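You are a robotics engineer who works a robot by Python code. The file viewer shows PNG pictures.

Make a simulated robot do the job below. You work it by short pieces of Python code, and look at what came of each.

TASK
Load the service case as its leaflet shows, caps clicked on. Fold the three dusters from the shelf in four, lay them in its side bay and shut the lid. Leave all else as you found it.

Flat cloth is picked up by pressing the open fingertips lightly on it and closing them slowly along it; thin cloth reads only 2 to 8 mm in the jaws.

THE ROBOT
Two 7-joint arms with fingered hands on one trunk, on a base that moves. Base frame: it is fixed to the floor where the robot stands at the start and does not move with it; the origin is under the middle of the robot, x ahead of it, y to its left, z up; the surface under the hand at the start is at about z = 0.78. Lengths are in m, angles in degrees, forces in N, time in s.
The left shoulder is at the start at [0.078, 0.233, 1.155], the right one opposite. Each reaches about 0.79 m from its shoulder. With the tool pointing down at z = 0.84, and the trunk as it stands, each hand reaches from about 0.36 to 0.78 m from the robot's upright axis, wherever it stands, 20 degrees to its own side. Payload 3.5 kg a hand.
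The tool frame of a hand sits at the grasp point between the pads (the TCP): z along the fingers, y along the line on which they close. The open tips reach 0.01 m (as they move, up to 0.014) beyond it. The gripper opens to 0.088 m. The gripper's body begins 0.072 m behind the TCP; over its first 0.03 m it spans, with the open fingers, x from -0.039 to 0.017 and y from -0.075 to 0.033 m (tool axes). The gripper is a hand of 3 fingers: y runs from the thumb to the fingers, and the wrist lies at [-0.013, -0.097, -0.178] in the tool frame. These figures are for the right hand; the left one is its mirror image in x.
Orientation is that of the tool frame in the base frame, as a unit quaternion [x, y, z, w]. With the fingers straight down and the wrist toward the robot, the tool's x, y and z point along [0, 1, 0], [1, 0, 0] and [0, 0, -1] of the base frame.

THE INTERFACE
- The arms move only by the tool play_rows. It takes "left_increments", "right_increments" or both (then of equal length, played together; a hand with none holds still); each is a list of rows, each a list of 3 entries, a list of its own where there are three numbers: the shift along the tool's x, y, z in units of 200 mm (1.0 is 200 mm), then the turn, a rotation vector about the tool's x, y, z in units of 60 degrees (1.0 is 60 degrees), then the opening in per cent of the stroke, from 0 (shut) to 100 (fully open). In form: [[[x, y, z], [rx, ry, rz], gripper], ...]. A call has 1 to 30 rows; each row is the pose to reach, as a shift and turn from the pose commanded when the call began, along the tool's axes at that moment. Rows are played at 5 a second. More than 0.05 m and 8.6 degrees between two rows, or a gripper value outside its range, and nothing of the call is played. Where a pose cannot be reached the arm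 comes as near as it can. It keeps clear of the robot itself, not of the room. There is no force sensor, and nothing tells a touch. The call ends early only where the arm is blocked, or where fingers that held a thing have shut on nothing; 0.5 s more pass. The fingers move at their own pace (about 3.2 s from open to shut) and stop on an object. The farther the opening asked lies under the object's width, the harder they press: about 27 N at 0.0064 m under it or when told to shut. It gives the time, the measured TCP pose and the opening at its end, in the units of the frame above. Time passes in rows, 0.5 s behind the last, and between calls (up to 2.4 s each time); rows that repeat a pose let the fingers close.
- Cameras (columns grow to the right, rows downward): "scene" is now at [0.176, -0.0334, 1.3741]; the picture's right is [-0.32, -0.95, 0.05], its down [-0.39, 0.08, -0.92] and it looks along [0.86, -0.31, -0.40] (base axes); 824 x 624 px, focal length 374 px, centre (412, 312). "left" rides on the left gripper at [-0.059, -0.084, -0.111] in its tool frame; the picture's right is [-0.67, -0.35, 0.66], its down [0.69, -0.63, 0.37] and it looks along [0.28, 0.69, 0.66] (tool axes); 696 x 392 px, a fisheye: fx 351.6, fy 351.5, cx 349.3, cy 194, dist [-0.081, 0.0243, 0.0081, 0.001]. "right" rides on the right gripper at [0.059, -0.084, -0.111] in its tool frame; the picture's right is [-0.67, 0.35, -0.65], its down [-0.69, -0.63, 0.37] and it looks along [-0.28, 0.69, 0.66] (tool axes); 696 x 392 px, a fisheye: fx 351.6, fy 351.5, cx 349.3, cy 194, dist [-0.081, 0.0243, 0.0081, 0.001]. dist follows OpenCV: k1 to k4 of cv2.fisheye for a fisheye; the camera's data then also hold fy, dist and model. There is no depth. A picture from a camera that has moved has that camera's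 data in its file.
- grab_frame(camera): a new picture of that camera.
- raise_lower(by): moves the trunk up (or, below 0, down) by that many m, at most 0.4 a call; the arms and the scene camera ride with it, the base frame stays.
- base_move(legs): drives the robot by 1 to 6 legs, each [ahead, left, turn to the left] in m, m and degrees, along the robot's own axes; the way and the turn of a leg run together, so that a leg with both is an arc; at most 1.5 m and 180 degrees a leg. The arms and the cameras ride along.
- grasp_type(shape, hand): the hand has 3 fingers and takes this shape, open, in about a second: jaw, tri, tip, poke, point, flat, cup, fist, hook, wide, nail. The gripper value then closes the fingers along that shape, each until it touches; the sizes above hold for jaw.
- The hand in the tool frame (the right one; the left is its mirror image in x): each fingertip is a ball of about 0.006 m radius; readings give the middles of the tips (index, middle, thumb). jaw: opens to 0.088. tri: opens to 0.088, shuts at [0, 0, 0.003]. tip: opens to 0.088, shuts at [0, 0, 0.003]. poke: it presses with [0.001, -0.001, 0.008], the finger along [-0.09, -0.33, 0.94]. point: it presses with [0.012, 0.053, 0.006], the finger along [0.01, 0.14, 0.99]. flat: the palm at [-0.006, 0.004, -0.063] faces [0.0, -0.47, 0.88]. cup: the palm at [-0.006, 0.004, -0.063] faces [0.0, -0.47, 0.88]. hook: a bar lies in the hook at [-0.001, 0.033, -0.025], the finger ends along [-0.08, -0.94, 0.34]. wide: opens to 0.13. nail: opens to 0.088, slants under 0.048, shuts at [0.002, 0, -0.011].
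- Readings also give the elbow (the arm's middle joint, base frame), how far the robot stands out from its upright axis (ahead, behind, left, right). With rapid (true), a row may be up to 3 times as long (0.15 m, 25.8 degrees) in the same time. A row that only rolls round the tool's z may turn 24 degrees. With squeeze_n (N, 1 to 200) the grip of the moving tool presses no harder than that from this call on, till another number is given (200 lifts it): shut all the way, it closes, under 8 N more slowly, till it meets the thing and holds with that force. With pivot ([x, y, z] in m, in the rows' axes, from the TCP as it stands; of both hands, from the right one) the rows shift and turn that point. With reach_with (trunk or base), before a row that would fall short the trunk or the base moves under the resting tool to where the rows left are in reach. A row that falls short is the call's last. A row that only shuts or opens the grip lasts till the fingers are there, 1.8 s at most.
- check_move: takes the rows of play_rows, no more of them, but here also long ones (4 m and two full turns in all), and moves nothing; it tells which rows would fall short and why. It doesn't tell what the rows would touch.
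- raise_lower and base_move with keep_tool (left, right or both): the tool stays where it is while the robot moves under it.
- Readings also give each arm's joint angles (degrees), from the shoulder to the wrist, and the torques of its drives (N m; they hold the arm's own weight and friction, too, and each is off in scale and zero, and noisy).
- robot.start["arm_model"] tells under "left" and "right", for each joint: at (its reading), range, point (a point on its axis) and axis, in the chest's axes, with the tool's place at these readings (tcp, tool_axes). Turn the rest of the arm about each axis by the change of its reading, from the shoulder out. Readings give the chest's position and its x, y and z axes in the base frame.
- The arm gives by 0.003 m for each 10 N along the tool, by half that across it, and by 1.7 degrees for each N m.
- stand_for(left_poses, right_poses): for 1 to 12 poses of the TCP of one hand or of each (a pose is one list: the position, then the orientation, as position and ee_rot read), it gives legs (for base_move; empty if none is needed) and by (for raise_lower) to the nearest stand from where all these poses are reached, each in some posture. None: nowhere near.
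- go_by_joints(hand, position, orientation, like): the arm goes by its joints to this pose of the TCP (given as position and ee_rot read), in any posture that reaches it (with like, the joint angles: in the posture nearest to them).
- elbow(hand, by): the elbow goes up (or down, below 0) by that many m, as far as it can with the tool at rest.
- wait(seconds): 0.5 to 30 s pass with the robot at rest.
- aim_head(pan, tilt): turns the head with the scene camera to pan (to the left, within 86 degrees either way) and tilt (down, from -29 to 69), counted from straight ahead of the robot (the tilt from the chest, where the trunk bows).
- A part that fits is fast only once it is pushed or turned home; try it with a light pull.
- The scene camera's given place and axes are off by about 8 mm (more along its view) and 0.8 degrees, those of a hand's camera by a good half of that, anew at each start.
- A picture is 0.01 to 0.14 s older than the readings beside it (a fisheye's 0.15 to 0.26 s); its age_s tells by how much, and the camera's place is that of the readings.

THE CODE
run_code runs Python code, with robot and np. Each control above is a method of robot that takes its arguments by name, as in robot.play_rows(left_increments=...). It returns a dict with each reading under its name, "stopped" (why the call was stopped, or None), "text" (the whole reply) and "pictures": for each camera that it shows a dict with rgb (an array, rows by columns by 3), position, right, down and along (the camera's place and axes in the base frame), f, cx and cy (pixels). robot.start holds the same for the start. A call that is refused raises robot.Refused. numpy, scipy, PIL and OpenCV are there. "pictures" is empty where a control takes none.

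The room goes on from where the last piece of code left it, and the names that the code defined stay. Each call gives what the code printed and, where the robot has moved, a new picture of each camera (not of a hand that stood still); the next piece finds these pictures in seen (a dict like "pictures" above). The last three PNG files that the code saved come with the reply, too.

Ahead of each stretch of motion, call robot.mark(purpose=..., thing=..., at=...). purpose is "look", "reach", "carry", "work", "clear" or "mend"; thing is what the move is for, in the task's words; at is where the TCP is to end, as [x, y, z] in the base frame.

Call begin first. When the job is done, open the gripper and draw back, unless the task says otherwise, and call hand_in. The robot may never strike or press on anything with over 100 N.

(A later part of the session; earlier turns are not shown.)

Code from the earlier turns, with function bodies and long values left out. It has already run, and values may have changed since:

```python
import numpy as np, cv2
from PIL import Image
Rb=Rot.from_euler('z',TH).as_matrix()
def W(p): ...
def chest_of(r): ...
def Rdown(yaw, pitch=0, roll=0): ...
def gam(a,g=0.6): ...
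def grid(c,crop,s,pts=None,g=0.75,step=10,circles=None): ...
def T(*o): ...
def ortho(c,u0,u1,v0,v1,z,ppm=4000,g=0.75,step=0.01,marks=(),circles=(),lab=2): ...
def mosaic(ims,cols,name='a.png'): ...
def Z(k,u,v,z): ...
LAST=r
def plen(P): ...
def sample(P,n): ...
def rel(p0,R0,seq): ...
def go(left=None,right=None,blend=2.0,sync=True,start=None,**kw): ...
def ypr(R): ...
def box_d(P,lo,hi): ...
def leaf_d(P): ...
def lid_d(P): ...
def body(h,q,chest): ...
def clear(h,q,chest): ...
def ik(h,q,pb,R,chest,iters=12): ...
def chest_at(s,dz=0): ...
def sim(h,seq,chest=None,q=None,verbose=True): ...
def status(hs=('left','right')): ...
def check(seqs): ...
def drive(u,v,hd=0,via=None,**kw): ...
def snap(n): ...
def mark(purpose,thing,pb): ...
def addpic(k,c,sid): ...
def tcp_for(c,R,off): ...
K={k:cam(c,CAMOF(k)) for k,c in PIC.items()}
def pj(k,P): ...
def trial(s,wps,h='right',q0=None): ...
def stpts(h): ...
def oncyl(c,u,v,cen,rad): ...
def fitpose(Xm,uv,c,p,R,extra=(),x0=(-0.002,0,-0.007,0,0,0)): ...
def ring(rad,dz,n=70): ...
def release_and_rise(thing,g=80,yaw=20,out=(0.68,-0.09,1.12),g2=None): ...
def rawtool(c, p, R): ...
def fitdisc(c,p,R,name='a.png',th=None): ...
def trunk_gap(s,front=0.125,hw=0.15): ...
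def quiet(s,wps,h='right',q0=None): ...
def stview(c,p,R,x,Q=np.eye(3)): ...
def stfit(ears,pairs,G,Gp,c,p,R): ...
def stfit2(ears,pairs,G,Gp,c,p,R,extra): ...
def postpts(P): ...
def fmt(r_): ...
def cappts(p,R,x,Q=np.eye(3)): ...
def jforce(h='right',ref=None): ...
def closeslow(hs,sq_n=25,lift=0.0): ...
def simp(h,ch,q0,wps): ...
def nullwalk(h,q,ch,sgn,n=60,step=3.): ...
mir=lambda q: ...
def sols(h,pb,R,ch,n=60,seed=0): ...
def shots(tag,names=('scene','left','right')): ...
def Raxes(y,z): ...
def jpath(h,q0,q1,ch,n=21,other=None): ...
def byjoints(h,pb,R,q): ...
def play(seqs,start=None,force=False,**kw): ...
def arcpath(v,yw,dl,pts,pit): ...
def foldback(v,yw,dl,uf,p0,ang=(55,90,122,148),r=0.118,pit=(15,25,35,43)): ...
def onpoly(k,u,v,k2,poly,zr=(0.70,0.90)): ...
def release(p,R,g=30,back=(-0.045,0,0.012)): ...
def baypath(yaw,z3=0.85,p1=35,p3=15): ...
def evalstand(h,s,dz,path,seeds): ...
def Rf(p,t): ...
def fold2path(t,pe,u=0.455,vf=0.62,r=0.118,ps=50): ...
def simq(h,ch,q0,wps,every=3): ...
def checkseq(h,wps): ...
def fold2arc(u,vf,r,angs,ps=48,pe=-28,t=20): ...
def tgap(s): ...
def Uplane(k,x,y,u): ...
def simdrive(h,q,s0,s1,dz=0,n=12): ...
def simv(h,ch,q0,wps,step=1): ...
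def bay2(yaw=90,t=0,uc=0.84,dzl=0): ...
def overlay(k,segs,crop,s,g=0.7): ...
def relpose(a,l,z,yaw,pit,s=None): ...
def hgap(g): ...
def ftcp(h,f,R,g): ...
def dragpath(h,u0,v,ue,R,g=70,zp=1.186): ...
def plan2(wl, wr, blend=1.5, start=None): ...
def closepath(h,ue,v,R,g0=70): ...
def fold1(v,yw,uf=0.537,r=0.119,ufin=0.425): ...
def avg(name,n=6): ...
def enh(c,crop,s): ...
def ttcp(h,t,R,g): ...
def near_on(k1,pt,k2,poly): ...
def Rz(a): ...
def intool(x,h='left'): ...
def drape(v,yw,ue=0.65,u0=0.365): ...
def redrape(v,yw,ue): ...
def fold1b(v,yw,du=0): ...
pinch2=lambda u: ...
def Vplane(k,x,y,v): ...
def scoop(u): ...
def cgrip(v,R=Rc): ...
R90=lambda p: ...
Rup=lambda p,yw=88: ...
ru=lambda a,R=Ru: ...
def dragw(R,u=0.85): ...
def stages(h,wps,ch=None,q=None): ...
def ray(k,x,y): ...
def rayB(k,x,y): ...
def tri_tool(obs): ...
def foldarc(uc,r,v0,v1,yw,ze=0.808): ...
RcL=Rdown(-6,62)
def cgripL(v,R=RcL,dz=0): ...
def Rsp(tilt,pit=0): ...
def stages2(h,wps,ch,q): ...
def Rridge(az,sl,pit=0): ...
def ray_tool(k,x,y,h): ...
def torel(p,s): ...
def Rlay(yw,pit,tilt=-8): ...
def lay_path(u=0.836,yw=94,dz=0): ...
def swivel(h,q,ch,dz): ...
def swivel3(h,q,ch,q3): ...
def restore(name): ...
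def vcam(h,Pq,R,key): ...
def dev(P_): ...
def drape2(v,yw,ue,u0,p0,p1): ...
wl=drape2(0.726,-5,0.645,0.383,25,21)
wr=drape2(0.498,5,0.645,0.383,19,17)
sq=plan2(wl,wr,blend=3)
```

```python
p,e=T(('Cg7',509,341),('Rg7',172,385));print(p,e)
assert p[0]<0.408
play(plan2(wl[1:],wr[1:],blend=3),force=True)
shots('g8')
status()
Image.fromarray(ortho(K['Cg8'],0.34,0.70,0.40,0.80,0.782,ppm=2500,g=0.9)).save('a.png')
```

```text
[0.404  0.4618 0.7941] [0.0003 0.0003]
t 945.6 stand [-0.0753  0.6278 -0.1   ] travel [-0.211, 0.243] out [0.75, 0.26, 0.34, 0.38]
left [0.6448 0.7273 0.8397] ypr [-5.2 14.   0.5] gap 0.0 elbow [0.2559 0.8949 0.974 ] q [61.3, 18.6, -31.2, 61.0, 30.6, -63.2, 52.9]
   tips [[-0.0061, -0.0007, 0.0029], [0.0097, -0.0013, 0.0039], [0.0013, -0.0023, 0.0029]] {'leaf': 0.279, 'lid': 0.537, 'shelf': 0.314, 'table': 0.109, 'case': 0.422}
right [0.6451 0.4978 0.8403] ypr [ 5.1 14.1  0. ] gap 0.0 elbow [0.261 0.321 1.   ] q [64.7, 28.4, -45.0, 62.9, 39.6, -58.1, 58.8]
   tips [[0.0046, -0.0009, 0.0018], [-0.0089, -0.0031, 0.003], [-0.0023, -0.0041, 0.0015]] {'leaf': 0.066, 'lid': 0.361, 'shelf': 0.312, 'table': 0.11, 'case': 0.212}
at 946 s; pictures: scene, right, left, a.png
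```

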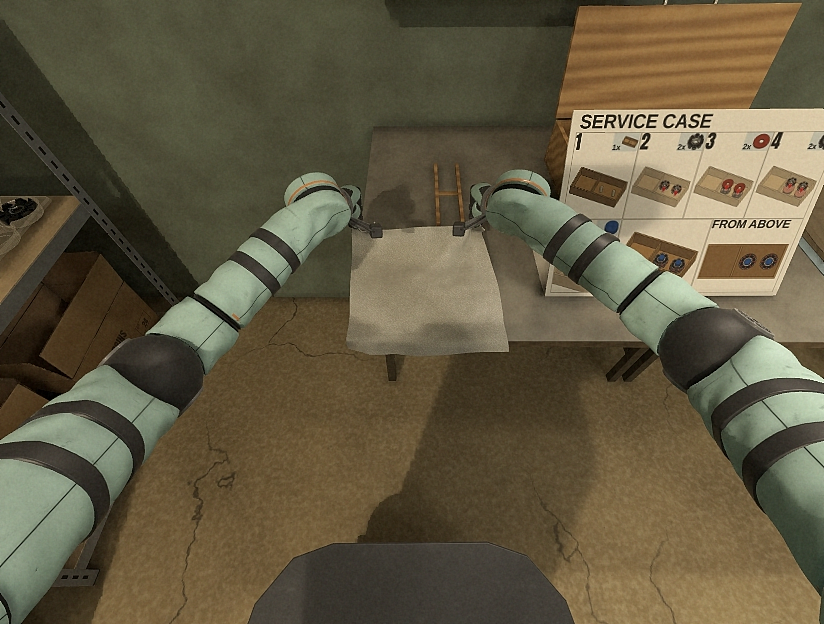

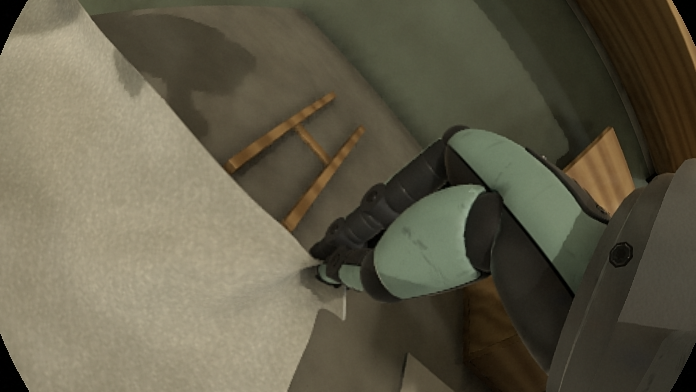

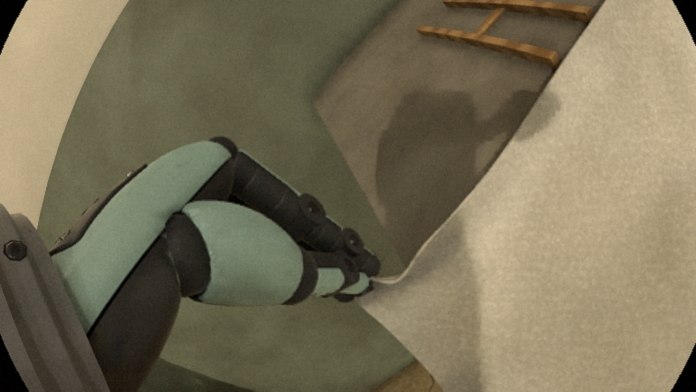

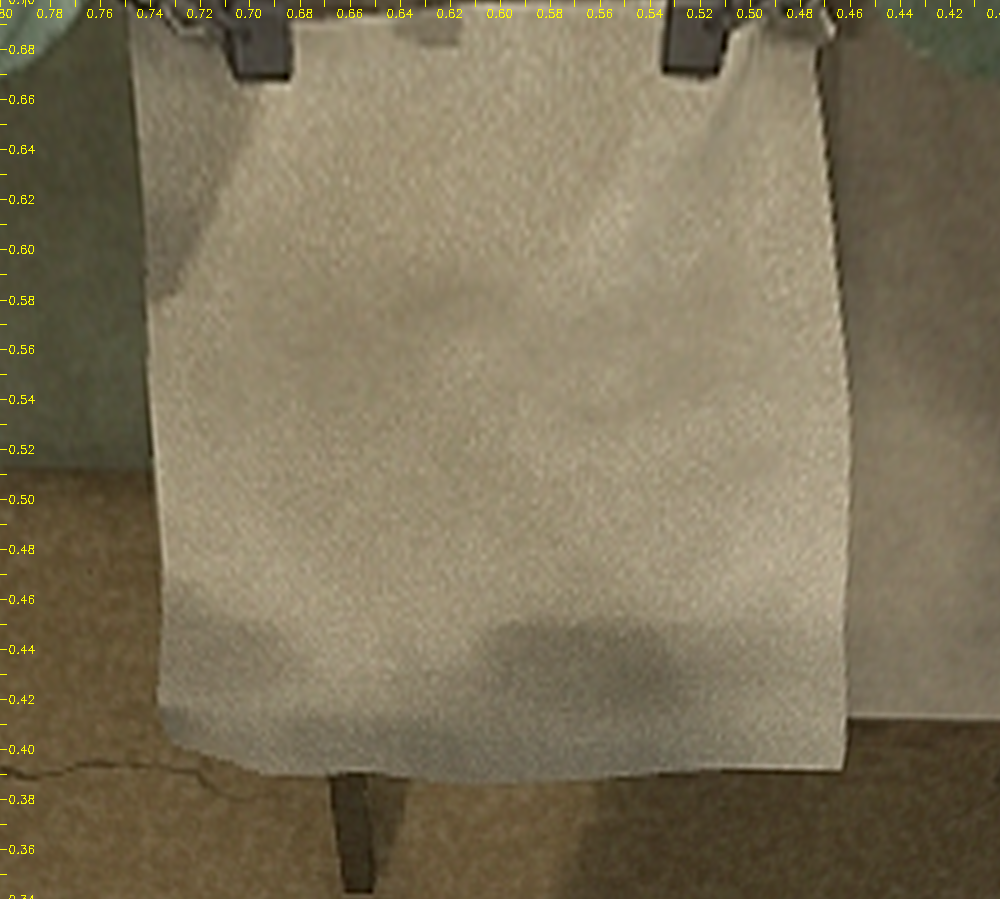

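```python
wl=[((0.657,0.727,0.84),Rdown(-5,14),0,0.008)]+foldarc(0.5325,0.1335,0.727,0.726,-5);wr=[((0.657,0.498,0.84),Rdown(5,14),0,0.008)]+foldarc(0.5325,0.1335,0.498,0.497,5)
wl[1]=((0.62,0.727,0.874),)+wl[1][1:];wr[1]=((0.62,0.498,0.874),)+wr[1][1:]
print([np.round(w_[0],3).tolist() for w_ in wl])
print(simp('left',chest_of(LAST),LAST['left_joint angles'],wl)[1]);print(simp('right',chest_of(LAST),LAST['right_joint angles'],wr)[1])
mark('work','gray duster',wr[-1][0])
play(plan2(wl,wr,blend=1.0))
shots('g9')
status()
Image.fromarray(ortho(K['Cg9'],0.34,0.62,0.40,0.80,0.785,ppm=2500,g=0.9)).save('a.png')
```

```text
[[0.657, 0.727, 0.84], [0.62, 0.727, 0.874], [0.551, 0.726, 0.909], [0.477, 0.726, 0.898], [0.428, 0.726, 0.861], [0.405, 0.726, 0.808]]
err 0.0001 ext 0.543 dq 6 margin J4 23 leaf 0.278 lid 0.532 shelf 0.307 table 0.073 case 0.418 q [ 13  27 -46 114 -41 -59  94] elb [0.04 0.98 0.85]
err 0.0001 ext 0.539 dq 6 margin J4 21 leaf 0.065 lid 0.354 shelf 0.306 table 0.073 case 0.207 q [ 19  39 -52 116 -37 -66 106] elb [0.06 0.22 0.88]
t 951.5 stand [-0.0753  0.6278 -0.1   ] travel [-0.211, 0.243] out [0.49, 0.26, 0.43, 0.48]
left [0.4049 0.7259 0.8087] ypr [-4.4 47.9 -0.8] gap 0.0 elbow [0.0368 0.9864 0.853 ] q [13.6, 27.6, -46.1, 114.6, -40.4, -60.2, 94.5]
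   tips [[-0.0051, -0.0032, 0.0015], [0.0098, 0.0008, 0.0047], [0.0028, 0.007, 0.0005]] {'leaf': 0.365, 'lid': 0.735, 'shelf': 0.578, 'table': 0.077, 'case': 0.584}
right [0.4054 0.4969 0.8077] ypr [ 5.2 47.8 -0.5] gap 0.0 elbow [0.0621 0.2225 0.887 ] q [19.4, 39.2, -52.9, 116.5, -35.6, -67.1, 105.8]
   tips [[0.0046, -0.0009, 0.0018], [-0.0089, -0.0031, 0.003], [-0.0023, -0.0041, 0.0015]] {'leaf': 0.186, 'lid': 0.613, 'shelf': 0.578, 'table': 0.076, 'case': 0.424}
at 952 s; pictures: scene, right, left, a.png
```

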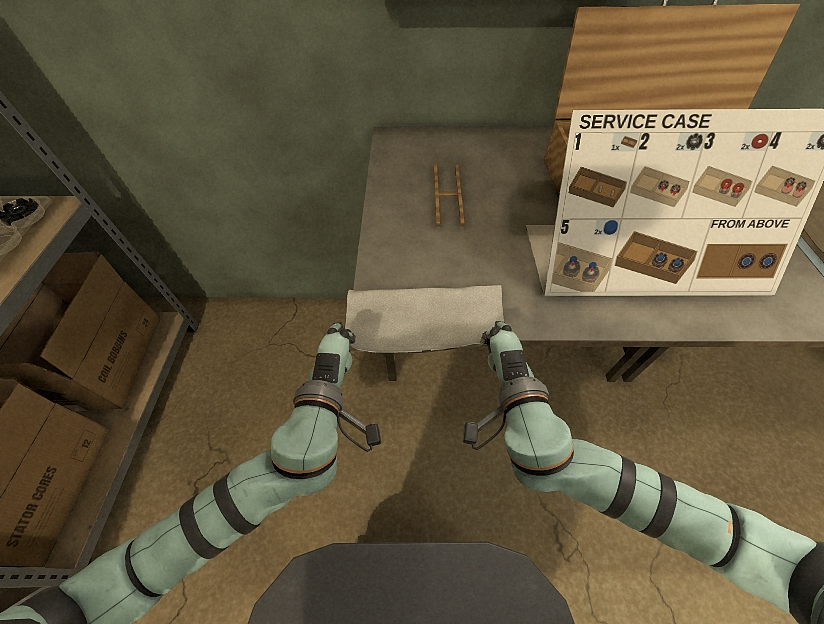

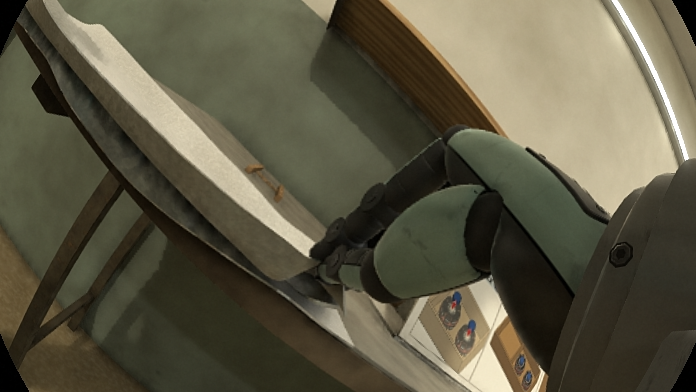

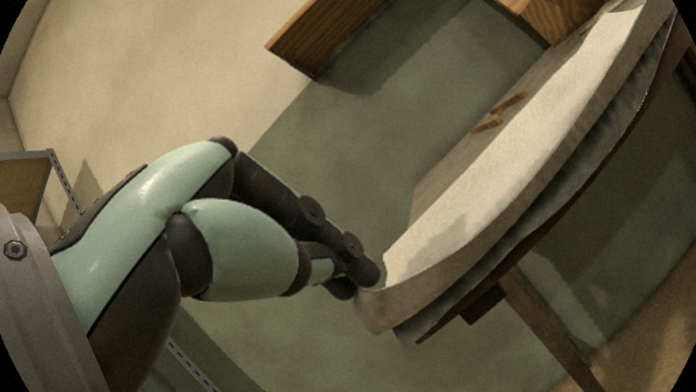

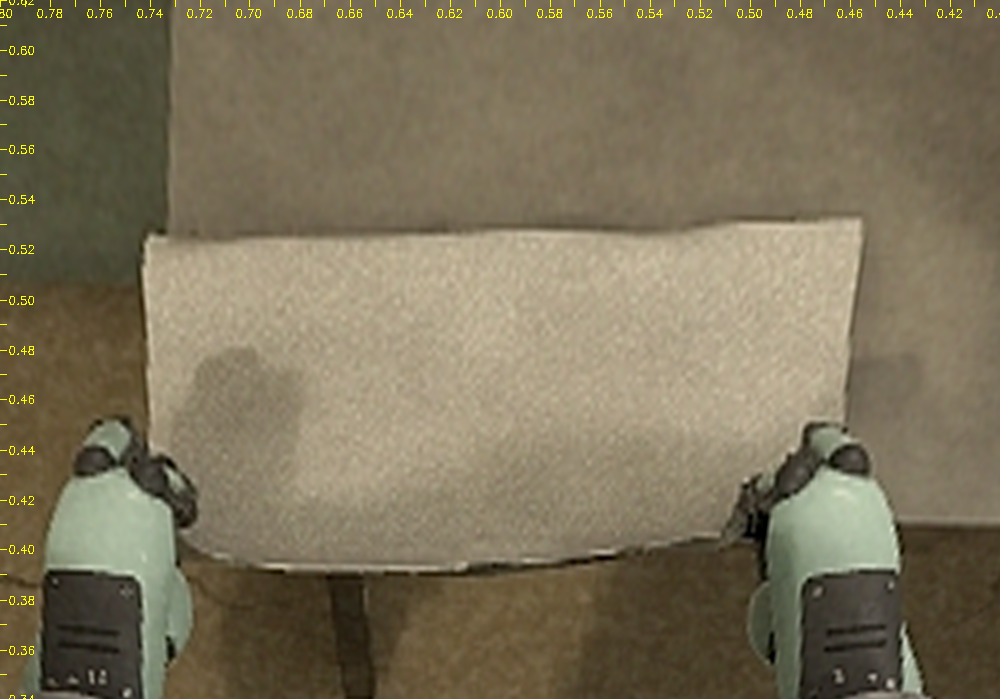

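```python
mosaic([grid(K['Lg9'],(310,230,470,370),4,g=0.7),grid(K['Rg9'],(220,220,390,370),4,g=0.7)],2,'a.png')
topR=[(30,0),(70,68),(130,140),(200,215),(265,275),(285,280),(315,265)];botR=[(20,15),(50,85),(100,165),(140,208),(185,232),(260,280),(320,320),(352,347)]
for v in (0.66,0.60,0.54):
    q=pj('Cg9',W(np.array([{0.66:0.393,0.60:0.395,0.54:0.401}[v],v,0.785])));print('top',v,near_on('Cg9',q,'Rg9',topR))
    q=pj('Cg9',W(np.array([{0.66:0.391,0.60:0.391,0.54:0.40}[v],v,0.785])));print('bot',v,near_on('Cg9',q,'Rg9',botR))
print(Z('Rg9',352,347,0.782),Vplane('Rg9',352,347,0.462))
```

```text
top 0.66 (np.float64(0.0002), array([0.3944, 0.6603, 0.7823]), array([60., 51.]))
bot 0.66 (np.float64(0.0), array([0.4019, 0.6613, 0.7657]), array([47.75, 79.75]))
top 0.6 (np.float64(0.0002), array([0.3966, 0.5997, 0.7824]), array([125.5, 134.6]))
bot 0.6 (np.float64(0.0002), array([0.4043, 0.5991, 0.7612]), array([106.  , 171.45]))
top 0.54 (np.float64(0.0001), array([0.4028, 0.5394, 0.7819]), array([221.125, 234.5  ]))
bot 0.54 (np.float64(0.0001), array([0.4072, 0.5381, 0.7726]), array([211.25, 248.8 ]))
[0.401  0.4601 0.782 ] [0.3977 0.462  0.7829]
at 952 s; pictures: a.png
```

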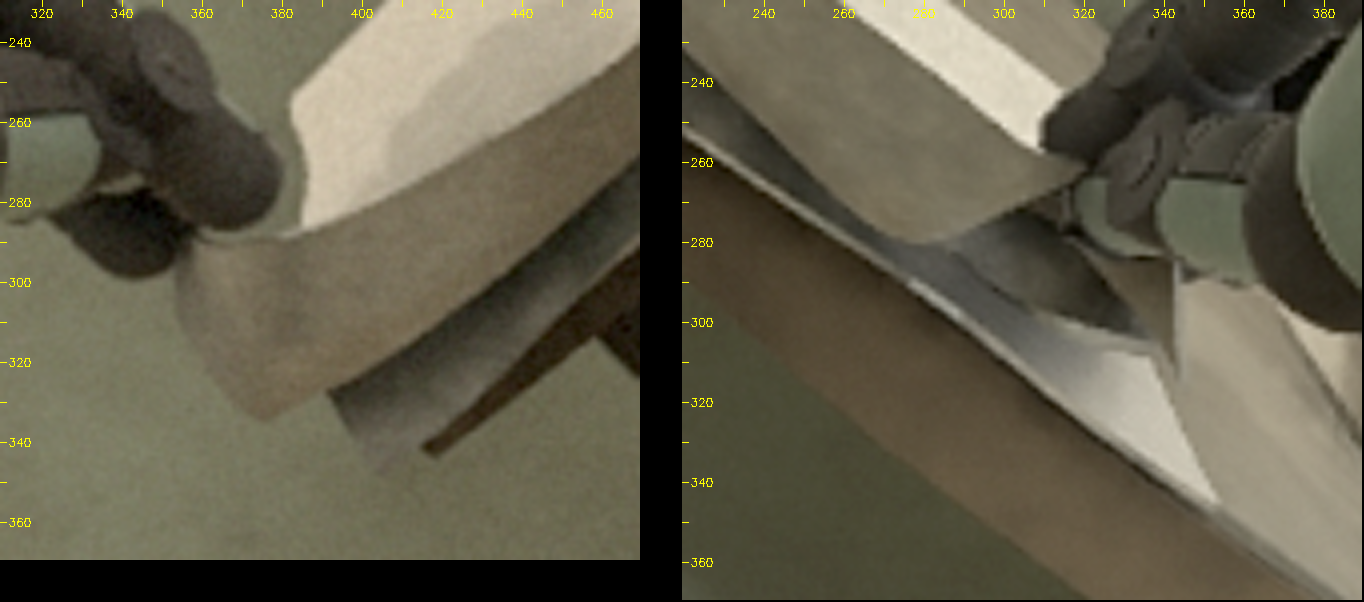

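```python
wl=[((0.405,0.726,0.808),Rdown(-5,48),0,0.012),((0.405,0.727,0.812),None,14,0.01,2),((0.405,0.732,0.822),None,30,0.01,3),((0.365,0.735,0.835),None,38,0.012)]
wr=release((0.402,0.497,0.800),Rdown(5,50),back=(-0.04,-0.012,0.016))
print(simp('left',chest_of(LAST),LAST['left_joint angles'],wl)[1]);print(simp('right',chest_of(LAST),LAST['right_joint angles'],wr)[1])
mark('clear','gray duster',wr[-1][0])
play(plan2(wl,wr,blend=0.8))
shots('g10')
status()
Image.fromarray(ortho(K['Cg10'],0.34,0.62,0.40,0.80,0.785,ppm=2500,g=0.9)).save('a.png')
```

```text
err 0.0002 ext 0.368 dq 2 margin J4 20 leaf 0.364 lid 0.734 shelf 0.573 table 0.075 case 0.583 q [  9  30 -47 124 -39 -64  91] elb [0.01 1.   0.86]
err 0.0002 ext 0.370 dq 3 margin J4 21 leaf 0.181 lid 0.609 shelf 0.578 table 0.069 case 0.421 q [ 14  43 -53 123 -40 -69 107] elb [0.03 0.21 0.89]
t 955.1 stand [-0.0753  0.6278 -0.1   ] travel [-0.211, 0.243] out [0.47, 0.26, 0.44, 0.5]
left [0.3654 0.7346 0.8353] ypr [-4.9 48.2 -0. ] gap 0.0319 elbow [0.0082 1.0019 0.857 ] q [8.5, 30.4, -46.9, 125.0, -39.2, -64.2, 90.7]
   tips [[-0.0042, 0.0228, 0.0033], [0.0087, 0.0223, 0.0031], [-0.0004, -0.0235, 0.003]] {'leaf': 0.401, 'lid': 0.772, 'shelf': 0.601, 'table': 0.125, 'case': 0.618}
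right [0.3702 0.4862 0.825 ] ypr [ 4.7 50.1  0.5] gap 0.0326 elbow [0.0346 0.205  0.893 ] q [14.2, 42.7, -53.3, 123.7, -39.9, -69.3, 107.9]
   tips [[0.0043, 0.0221, 0.0035], [-0.0088, 0.0228, 0.0029], [0.0003, -0.023, 0.003]] {'leaf': 0.217, 'lid': 0.644, 'shelf': 0.603, 'table': 0.113, 'case': 0.453}
at 956 s; pictures: scene, right, left, a.png
```

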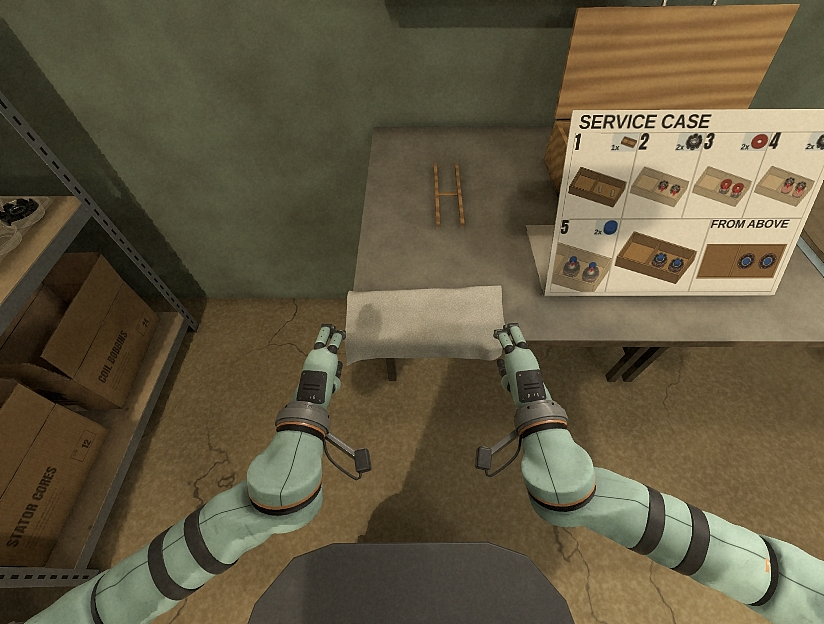

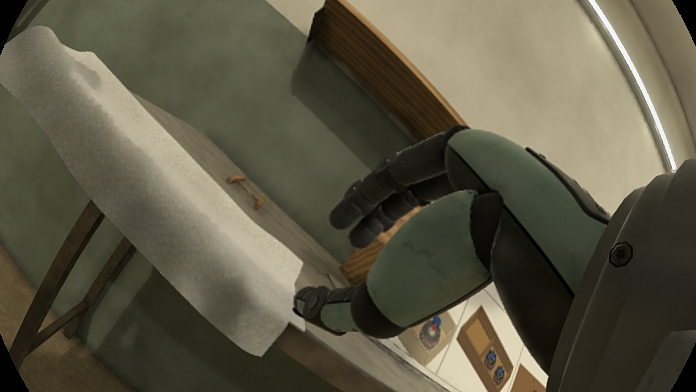

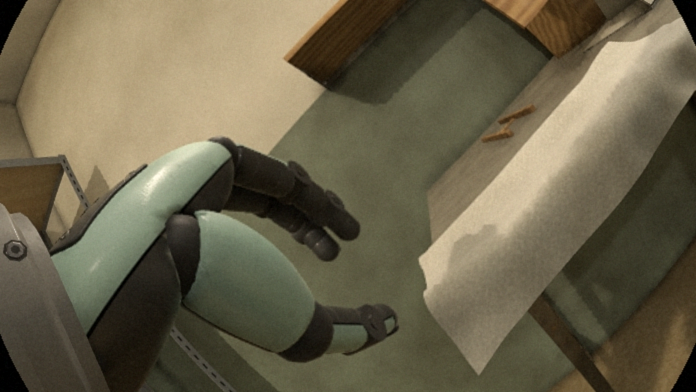

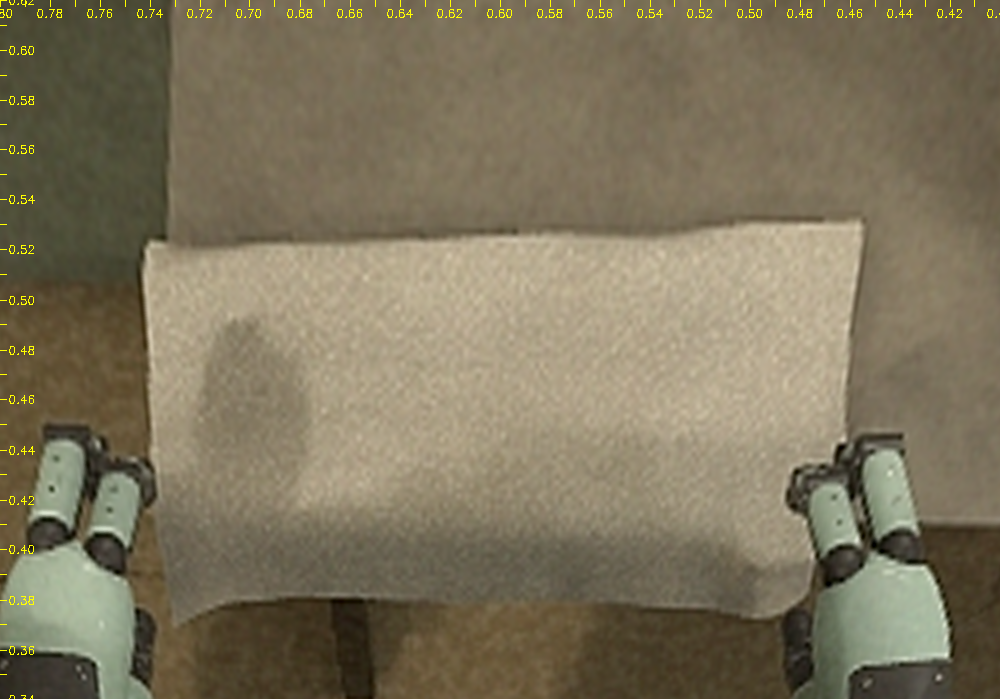

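```python
import inspect
status()
```

```text
t 955.1 stand [-0.0753  0.6278 -0.1   ] travel [-0.211, 0.243] out [0.47, 0.26, 0.44, 0.5]
left [0.3654 0.7346 0.8353] ypr [-4.9 48.2 -0. ] gap 0.0319 elbow [0.0082 1.0019 0.857 ] q [8.5, 30.4, -46.9, 125.0, -39.2, -64.2, 90.7]
   tips [[-0.0042, 0.0228, 0.0033], [0.0087, 0.0223, 0.0031], [-0.0004, -0.0235, 0.003]] {'leaf': 0.401, 'lid': 0.772, 'shelf': 0.601, 'table': 0.125, 'case': 0.618}
right [0.3702 0.4862 0.825 ] ypr [ 4.7 50.1  0.5] gap 0.0326 elbow [0.0346 0.205  0.893 ] q [14.2, 42.7, -53.3, 123.7, -39.9, -69.3, 107.9]
   tips [[0.0043, 0.0221, 0.0035], [-0.0088, 0.0228, 0.0029], [0.0003, -0.023, 0.003]] {'leaf': 0.217, 'lid': 0.644, 'shelf': 0.603, 'table': 0.113, 'case': 0.453}
at 956 s; pictures: none, as the robot has not moved
```

```python
shots('g11')
Image.fromarray(K['Cg11']['rgb']).save('a.png')
Image.fromarray(K['Lg11']['rgb']).save('b.png')
Image.fromarray(K['Rg11']['rgb']).save('c.png')
print(RcL)
```

```text
[[ 0.1942  0.4605  0.8661]
 [ 0.981  -0.0912 -0.1715]
 [ 0.      0.8829 -0.4695]]
at 956 s; pictures: a.png, b.png, c.png
```

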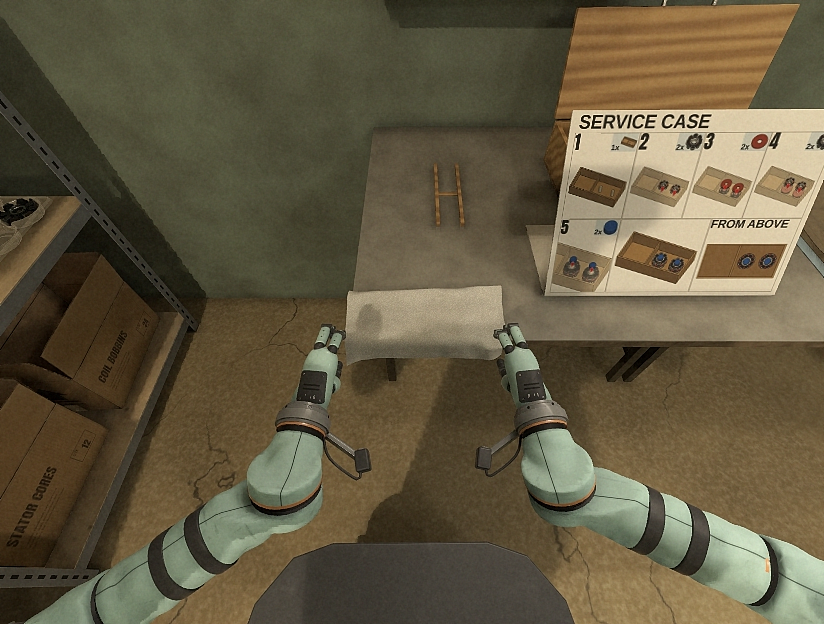

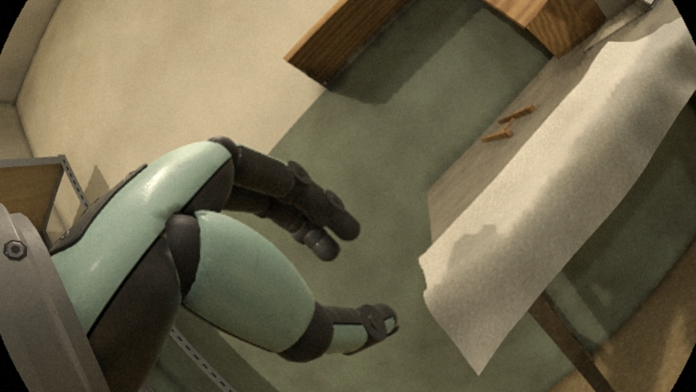

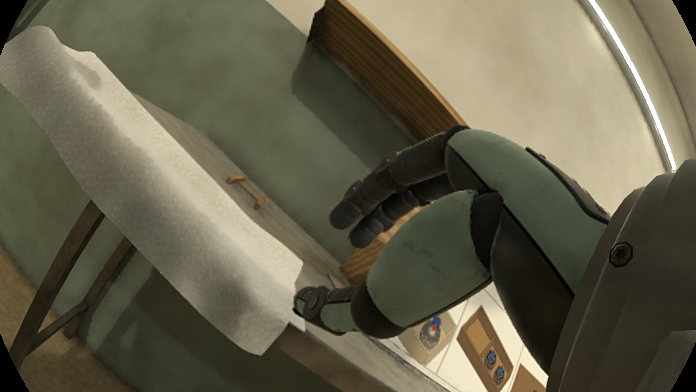

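```python
mosaic([grid(K['Cg11'],(330,270,520,380),4),grid(K['Lg11'],(400,200,600,392),3),grid(K['Rg11'],(150,200,350,392),3),grid(K['Rg11'],(0,0,200,200),3)],2)
print(T(('Cg11',347,362),('Lg11',478,375)))
print(T(('Cg11',500,358),('Rg11',258,355)))
for w in cgripL(0.6): print(np.round(w[0],4) if w[0] is not None else None,w[2:], np.round(w[0]+(Rb.T@RcL)@np.array([0,-hgap(w[2])-0.001,0.003]),4) if w[0] is not None else '')
```

```text
(array([0.4013, 0.7413, 0.7323]), array([0.0009, 0.0009]))
(array([0.3929, 0.4712, 0.7548]), array([0.0003, 0.0003]))
[0.4196 0.6001 0.7811] (72, 0.014, 1) [0.4041 0.6018 0.7456]
[0.4133 0.5995 0.771 ] (44, 0.008, 4.2) [0.4036 0.6005 0.7463]
[0.4112 0.5991 0.7784] (25, 0.006, 3) [0.4054 0.5997 0.7611]
[0.4088 0.5988 0.7847] (10, 0.006, 2.4) [0.4061 0.5991 0.7733]
[0.4064 0.5986 0.7936] (0, 0.006, 2) [0.4057 0.5986 0.786 ]
None (0, 0.01, 2)
at 956 s; pictures: a.png
```

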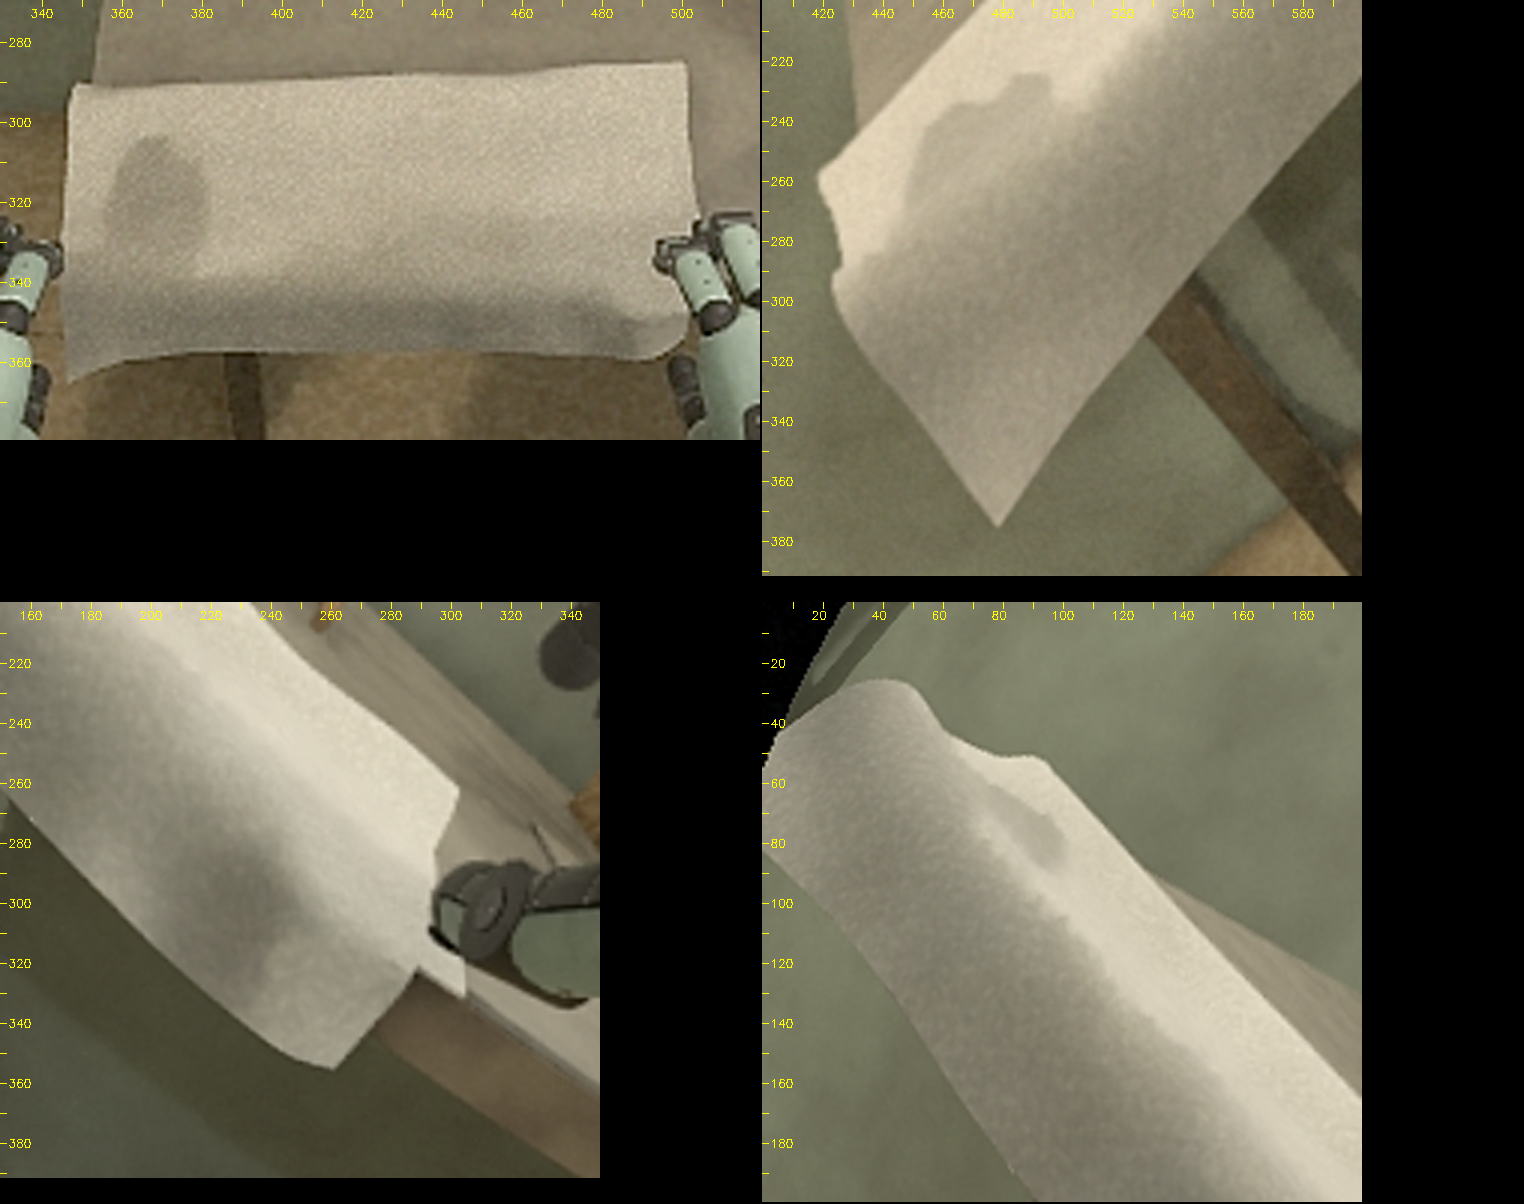

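```python
print('bottom corner',Z('Rg11',305,331,0.781),Z('Rg11',305,331,0.783))
print('bottom side',Z('Rg11',304,318,0.782))
print('junction',Z('Rg11',289,322,0.780))
print('table edge',[Z('Rg11',x,y,0.780).round(4) for x,y in ((305,332),(330,347),(349,359))])
print('far right corner',Z('Rg11',303,262,0.783),T(('Cg11',501,285),('Rg11',303,262)))
print('far left corner',T(('Cg11',349,290),('Lg11',418,259)))
print('top near right',T(('Cg11',501,353),('Rg11',262,355)))
for x,y in ((370,358),(400,357),(425,357),(450,357),(480,359)):
    print(x,near_on('Cg11',(x,y),'Lg11',[(478,375),(500,343),(528,310),(545,289),(565,268),(600,226),(640,190),(660,150),(690,100)]), near_on('Cg11',(x,y),'Rg11',[(262,355),(240,348),(200,315),(150,263),(100,215),(85,192),(40,125),(0,82)]))
mosaic([grid(K['Rg11'],(240,280,360,380),7),grid(K['Lg11'],(500,0,696,300),3)],2)
print([k for k in K if k[1]=='g'])
```

```text
bottom corner [0.4025 0.4578 0.781 ] [0.3958 0.4606 0.783 ]
bottom side [0.421  0.4569 0.782 ]
junction [0.4007 0.4691 0.78  ]
table edge [array([0.4042, 0.4567, 0.78  ]), array([0.4099, 0.4355, 0.78  ]), array([0.4124, 0.4182, 0.78  ])]
far right corner [0.6151 0.4329 0.783 ] (array([0.5231, 0.4568, 0.795 ]), array([0.0008, 0.0008]))
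far left corner (array([0.5212, 0.7409, 0.7888]), array([0.0019, 0.0019]))
top near right (array([0.4046, 0.4662, 0.751 ]), array([0.0011, 0.0011]))
370 (np.float64(0.0), array([0.402 , 0.6981, 0.7452]), array([524.5  , 314.125])) (np.float64(0.0002), array([0.4012, 0.6977, 0.747 ]), array([13.   , 95.975]))
400 (np.float64(0.0001), array([0.4002, 0.645 , 0.7505]), array([586.875, 241.75 ])) (np.float64(0.0002), array([0.3983, 0.645 , 0.7537]), array([ 50.125, 140.075]))
425 (np.float64(0.0001), array([0.4037, 0.6008, 0.7426]), array([635. , 194.5])) (np.float64(0.0001), array([0.3995, 0.6011, 0.7506]), array([ 87.625, 196.025]))
450 (np.float64(0.0001), array([0.3999, 0.5573, 0.7486]), array([667.5, 137.5])) (np.float64(0.0001), array([0.3977, 0.5577, 0.7523]), array([136.25, 249.8 ]))
480 (np.float64(0.0067), array([0.4048, 0.5072, 0.7412]), array([690., 100.])) (np.float64(0.0), array([0.3931, 0.5058, 0.7521]), array([205.   , 319.125]))
['Cg0', 'Lg0', 'Cg1', 'Lg1', 'Rg1', 'Cg2', 'Lg2', 'Rg2', 'Cg3', 'Lg3', 'Rg3', 'Cg4', 'Lg4', 'Rg4', 'Cg5', 'Lg5', 'Rg5', 'Cg6', 'Lg6', 'Rg6', 'Cg7', 'Lg7', 'Rg7', 'Cg8', 'Lg8', 'Rg8', 'Cg9', 'Lg9', 'Rg9', 'Cg10', 'Lg10', 'Rg10', 'Cg11', 'Lg11', 'Rg11']
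at 956 s; pictures: a.png
```

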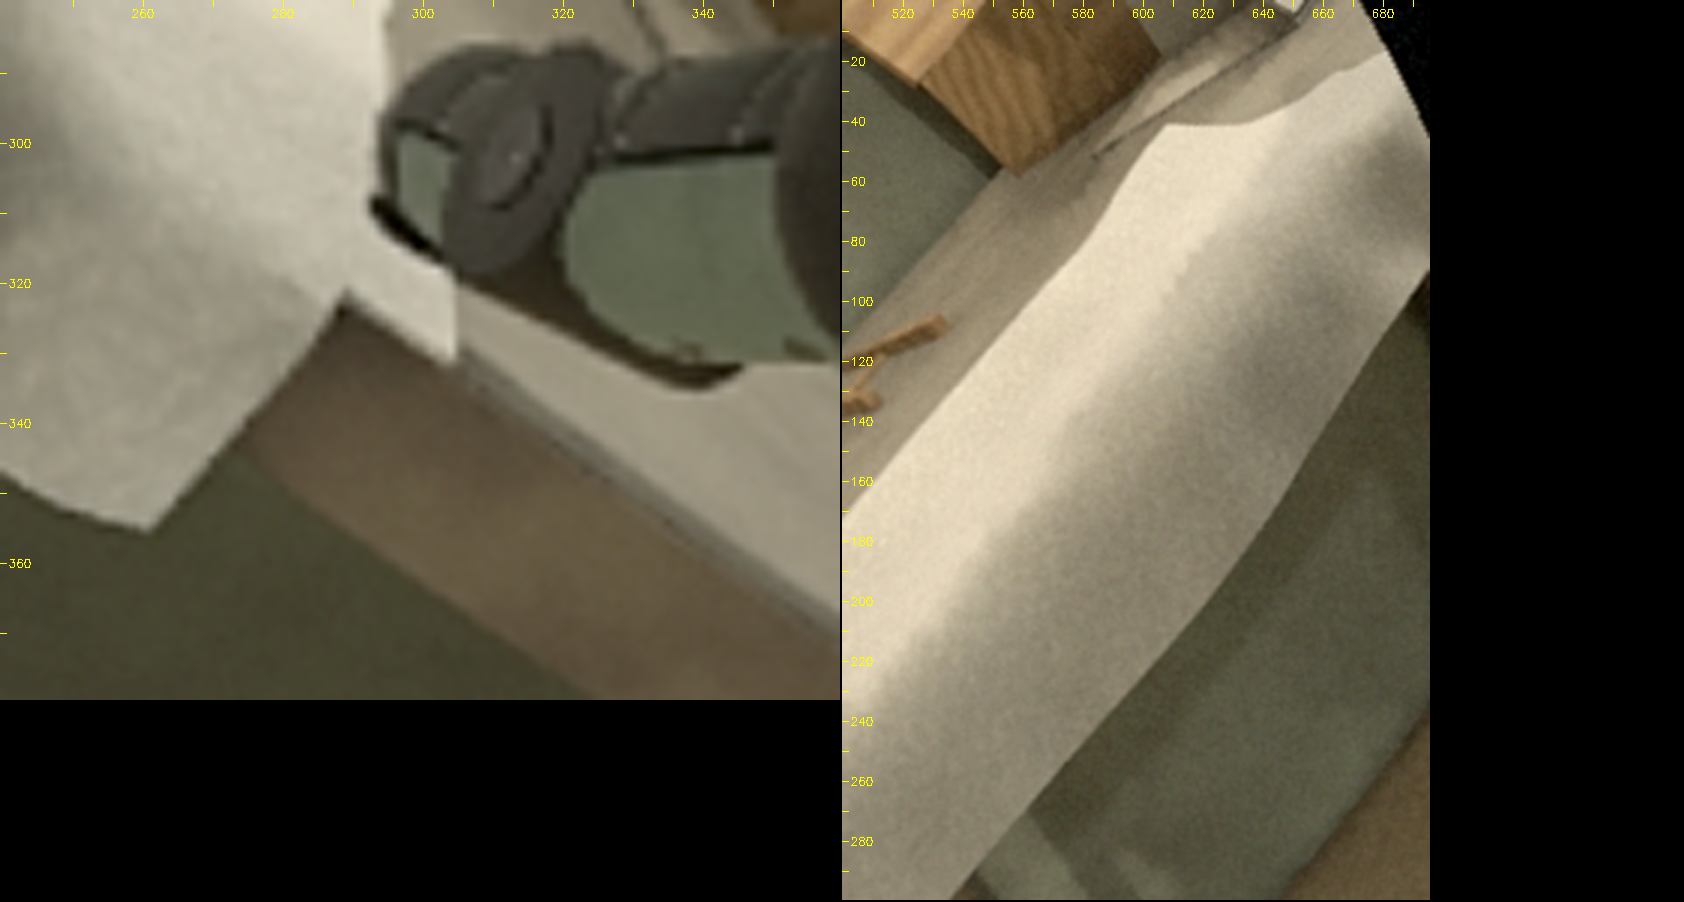

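```python
mosaic([grid(K['Cg%d'%i],(300,170,560,400),2) for i in (5,6,7,8,9,10)],3)
mosaic([cv2.resize(gam(K['Lg%d'%i]['rgb'],0.75),None,fx=0.8,fy=0.8) for i in (5,6,7,8,9,10)]+[cv2.resize(gam(K['Rg%d'%i]['rgb'],0.75),None,fx=0.8,fy=0.8) for i in (5,6,7,8,9,10)],3,'b.png')
```

```text
at 956 s; pictures: a.png, b.png
```

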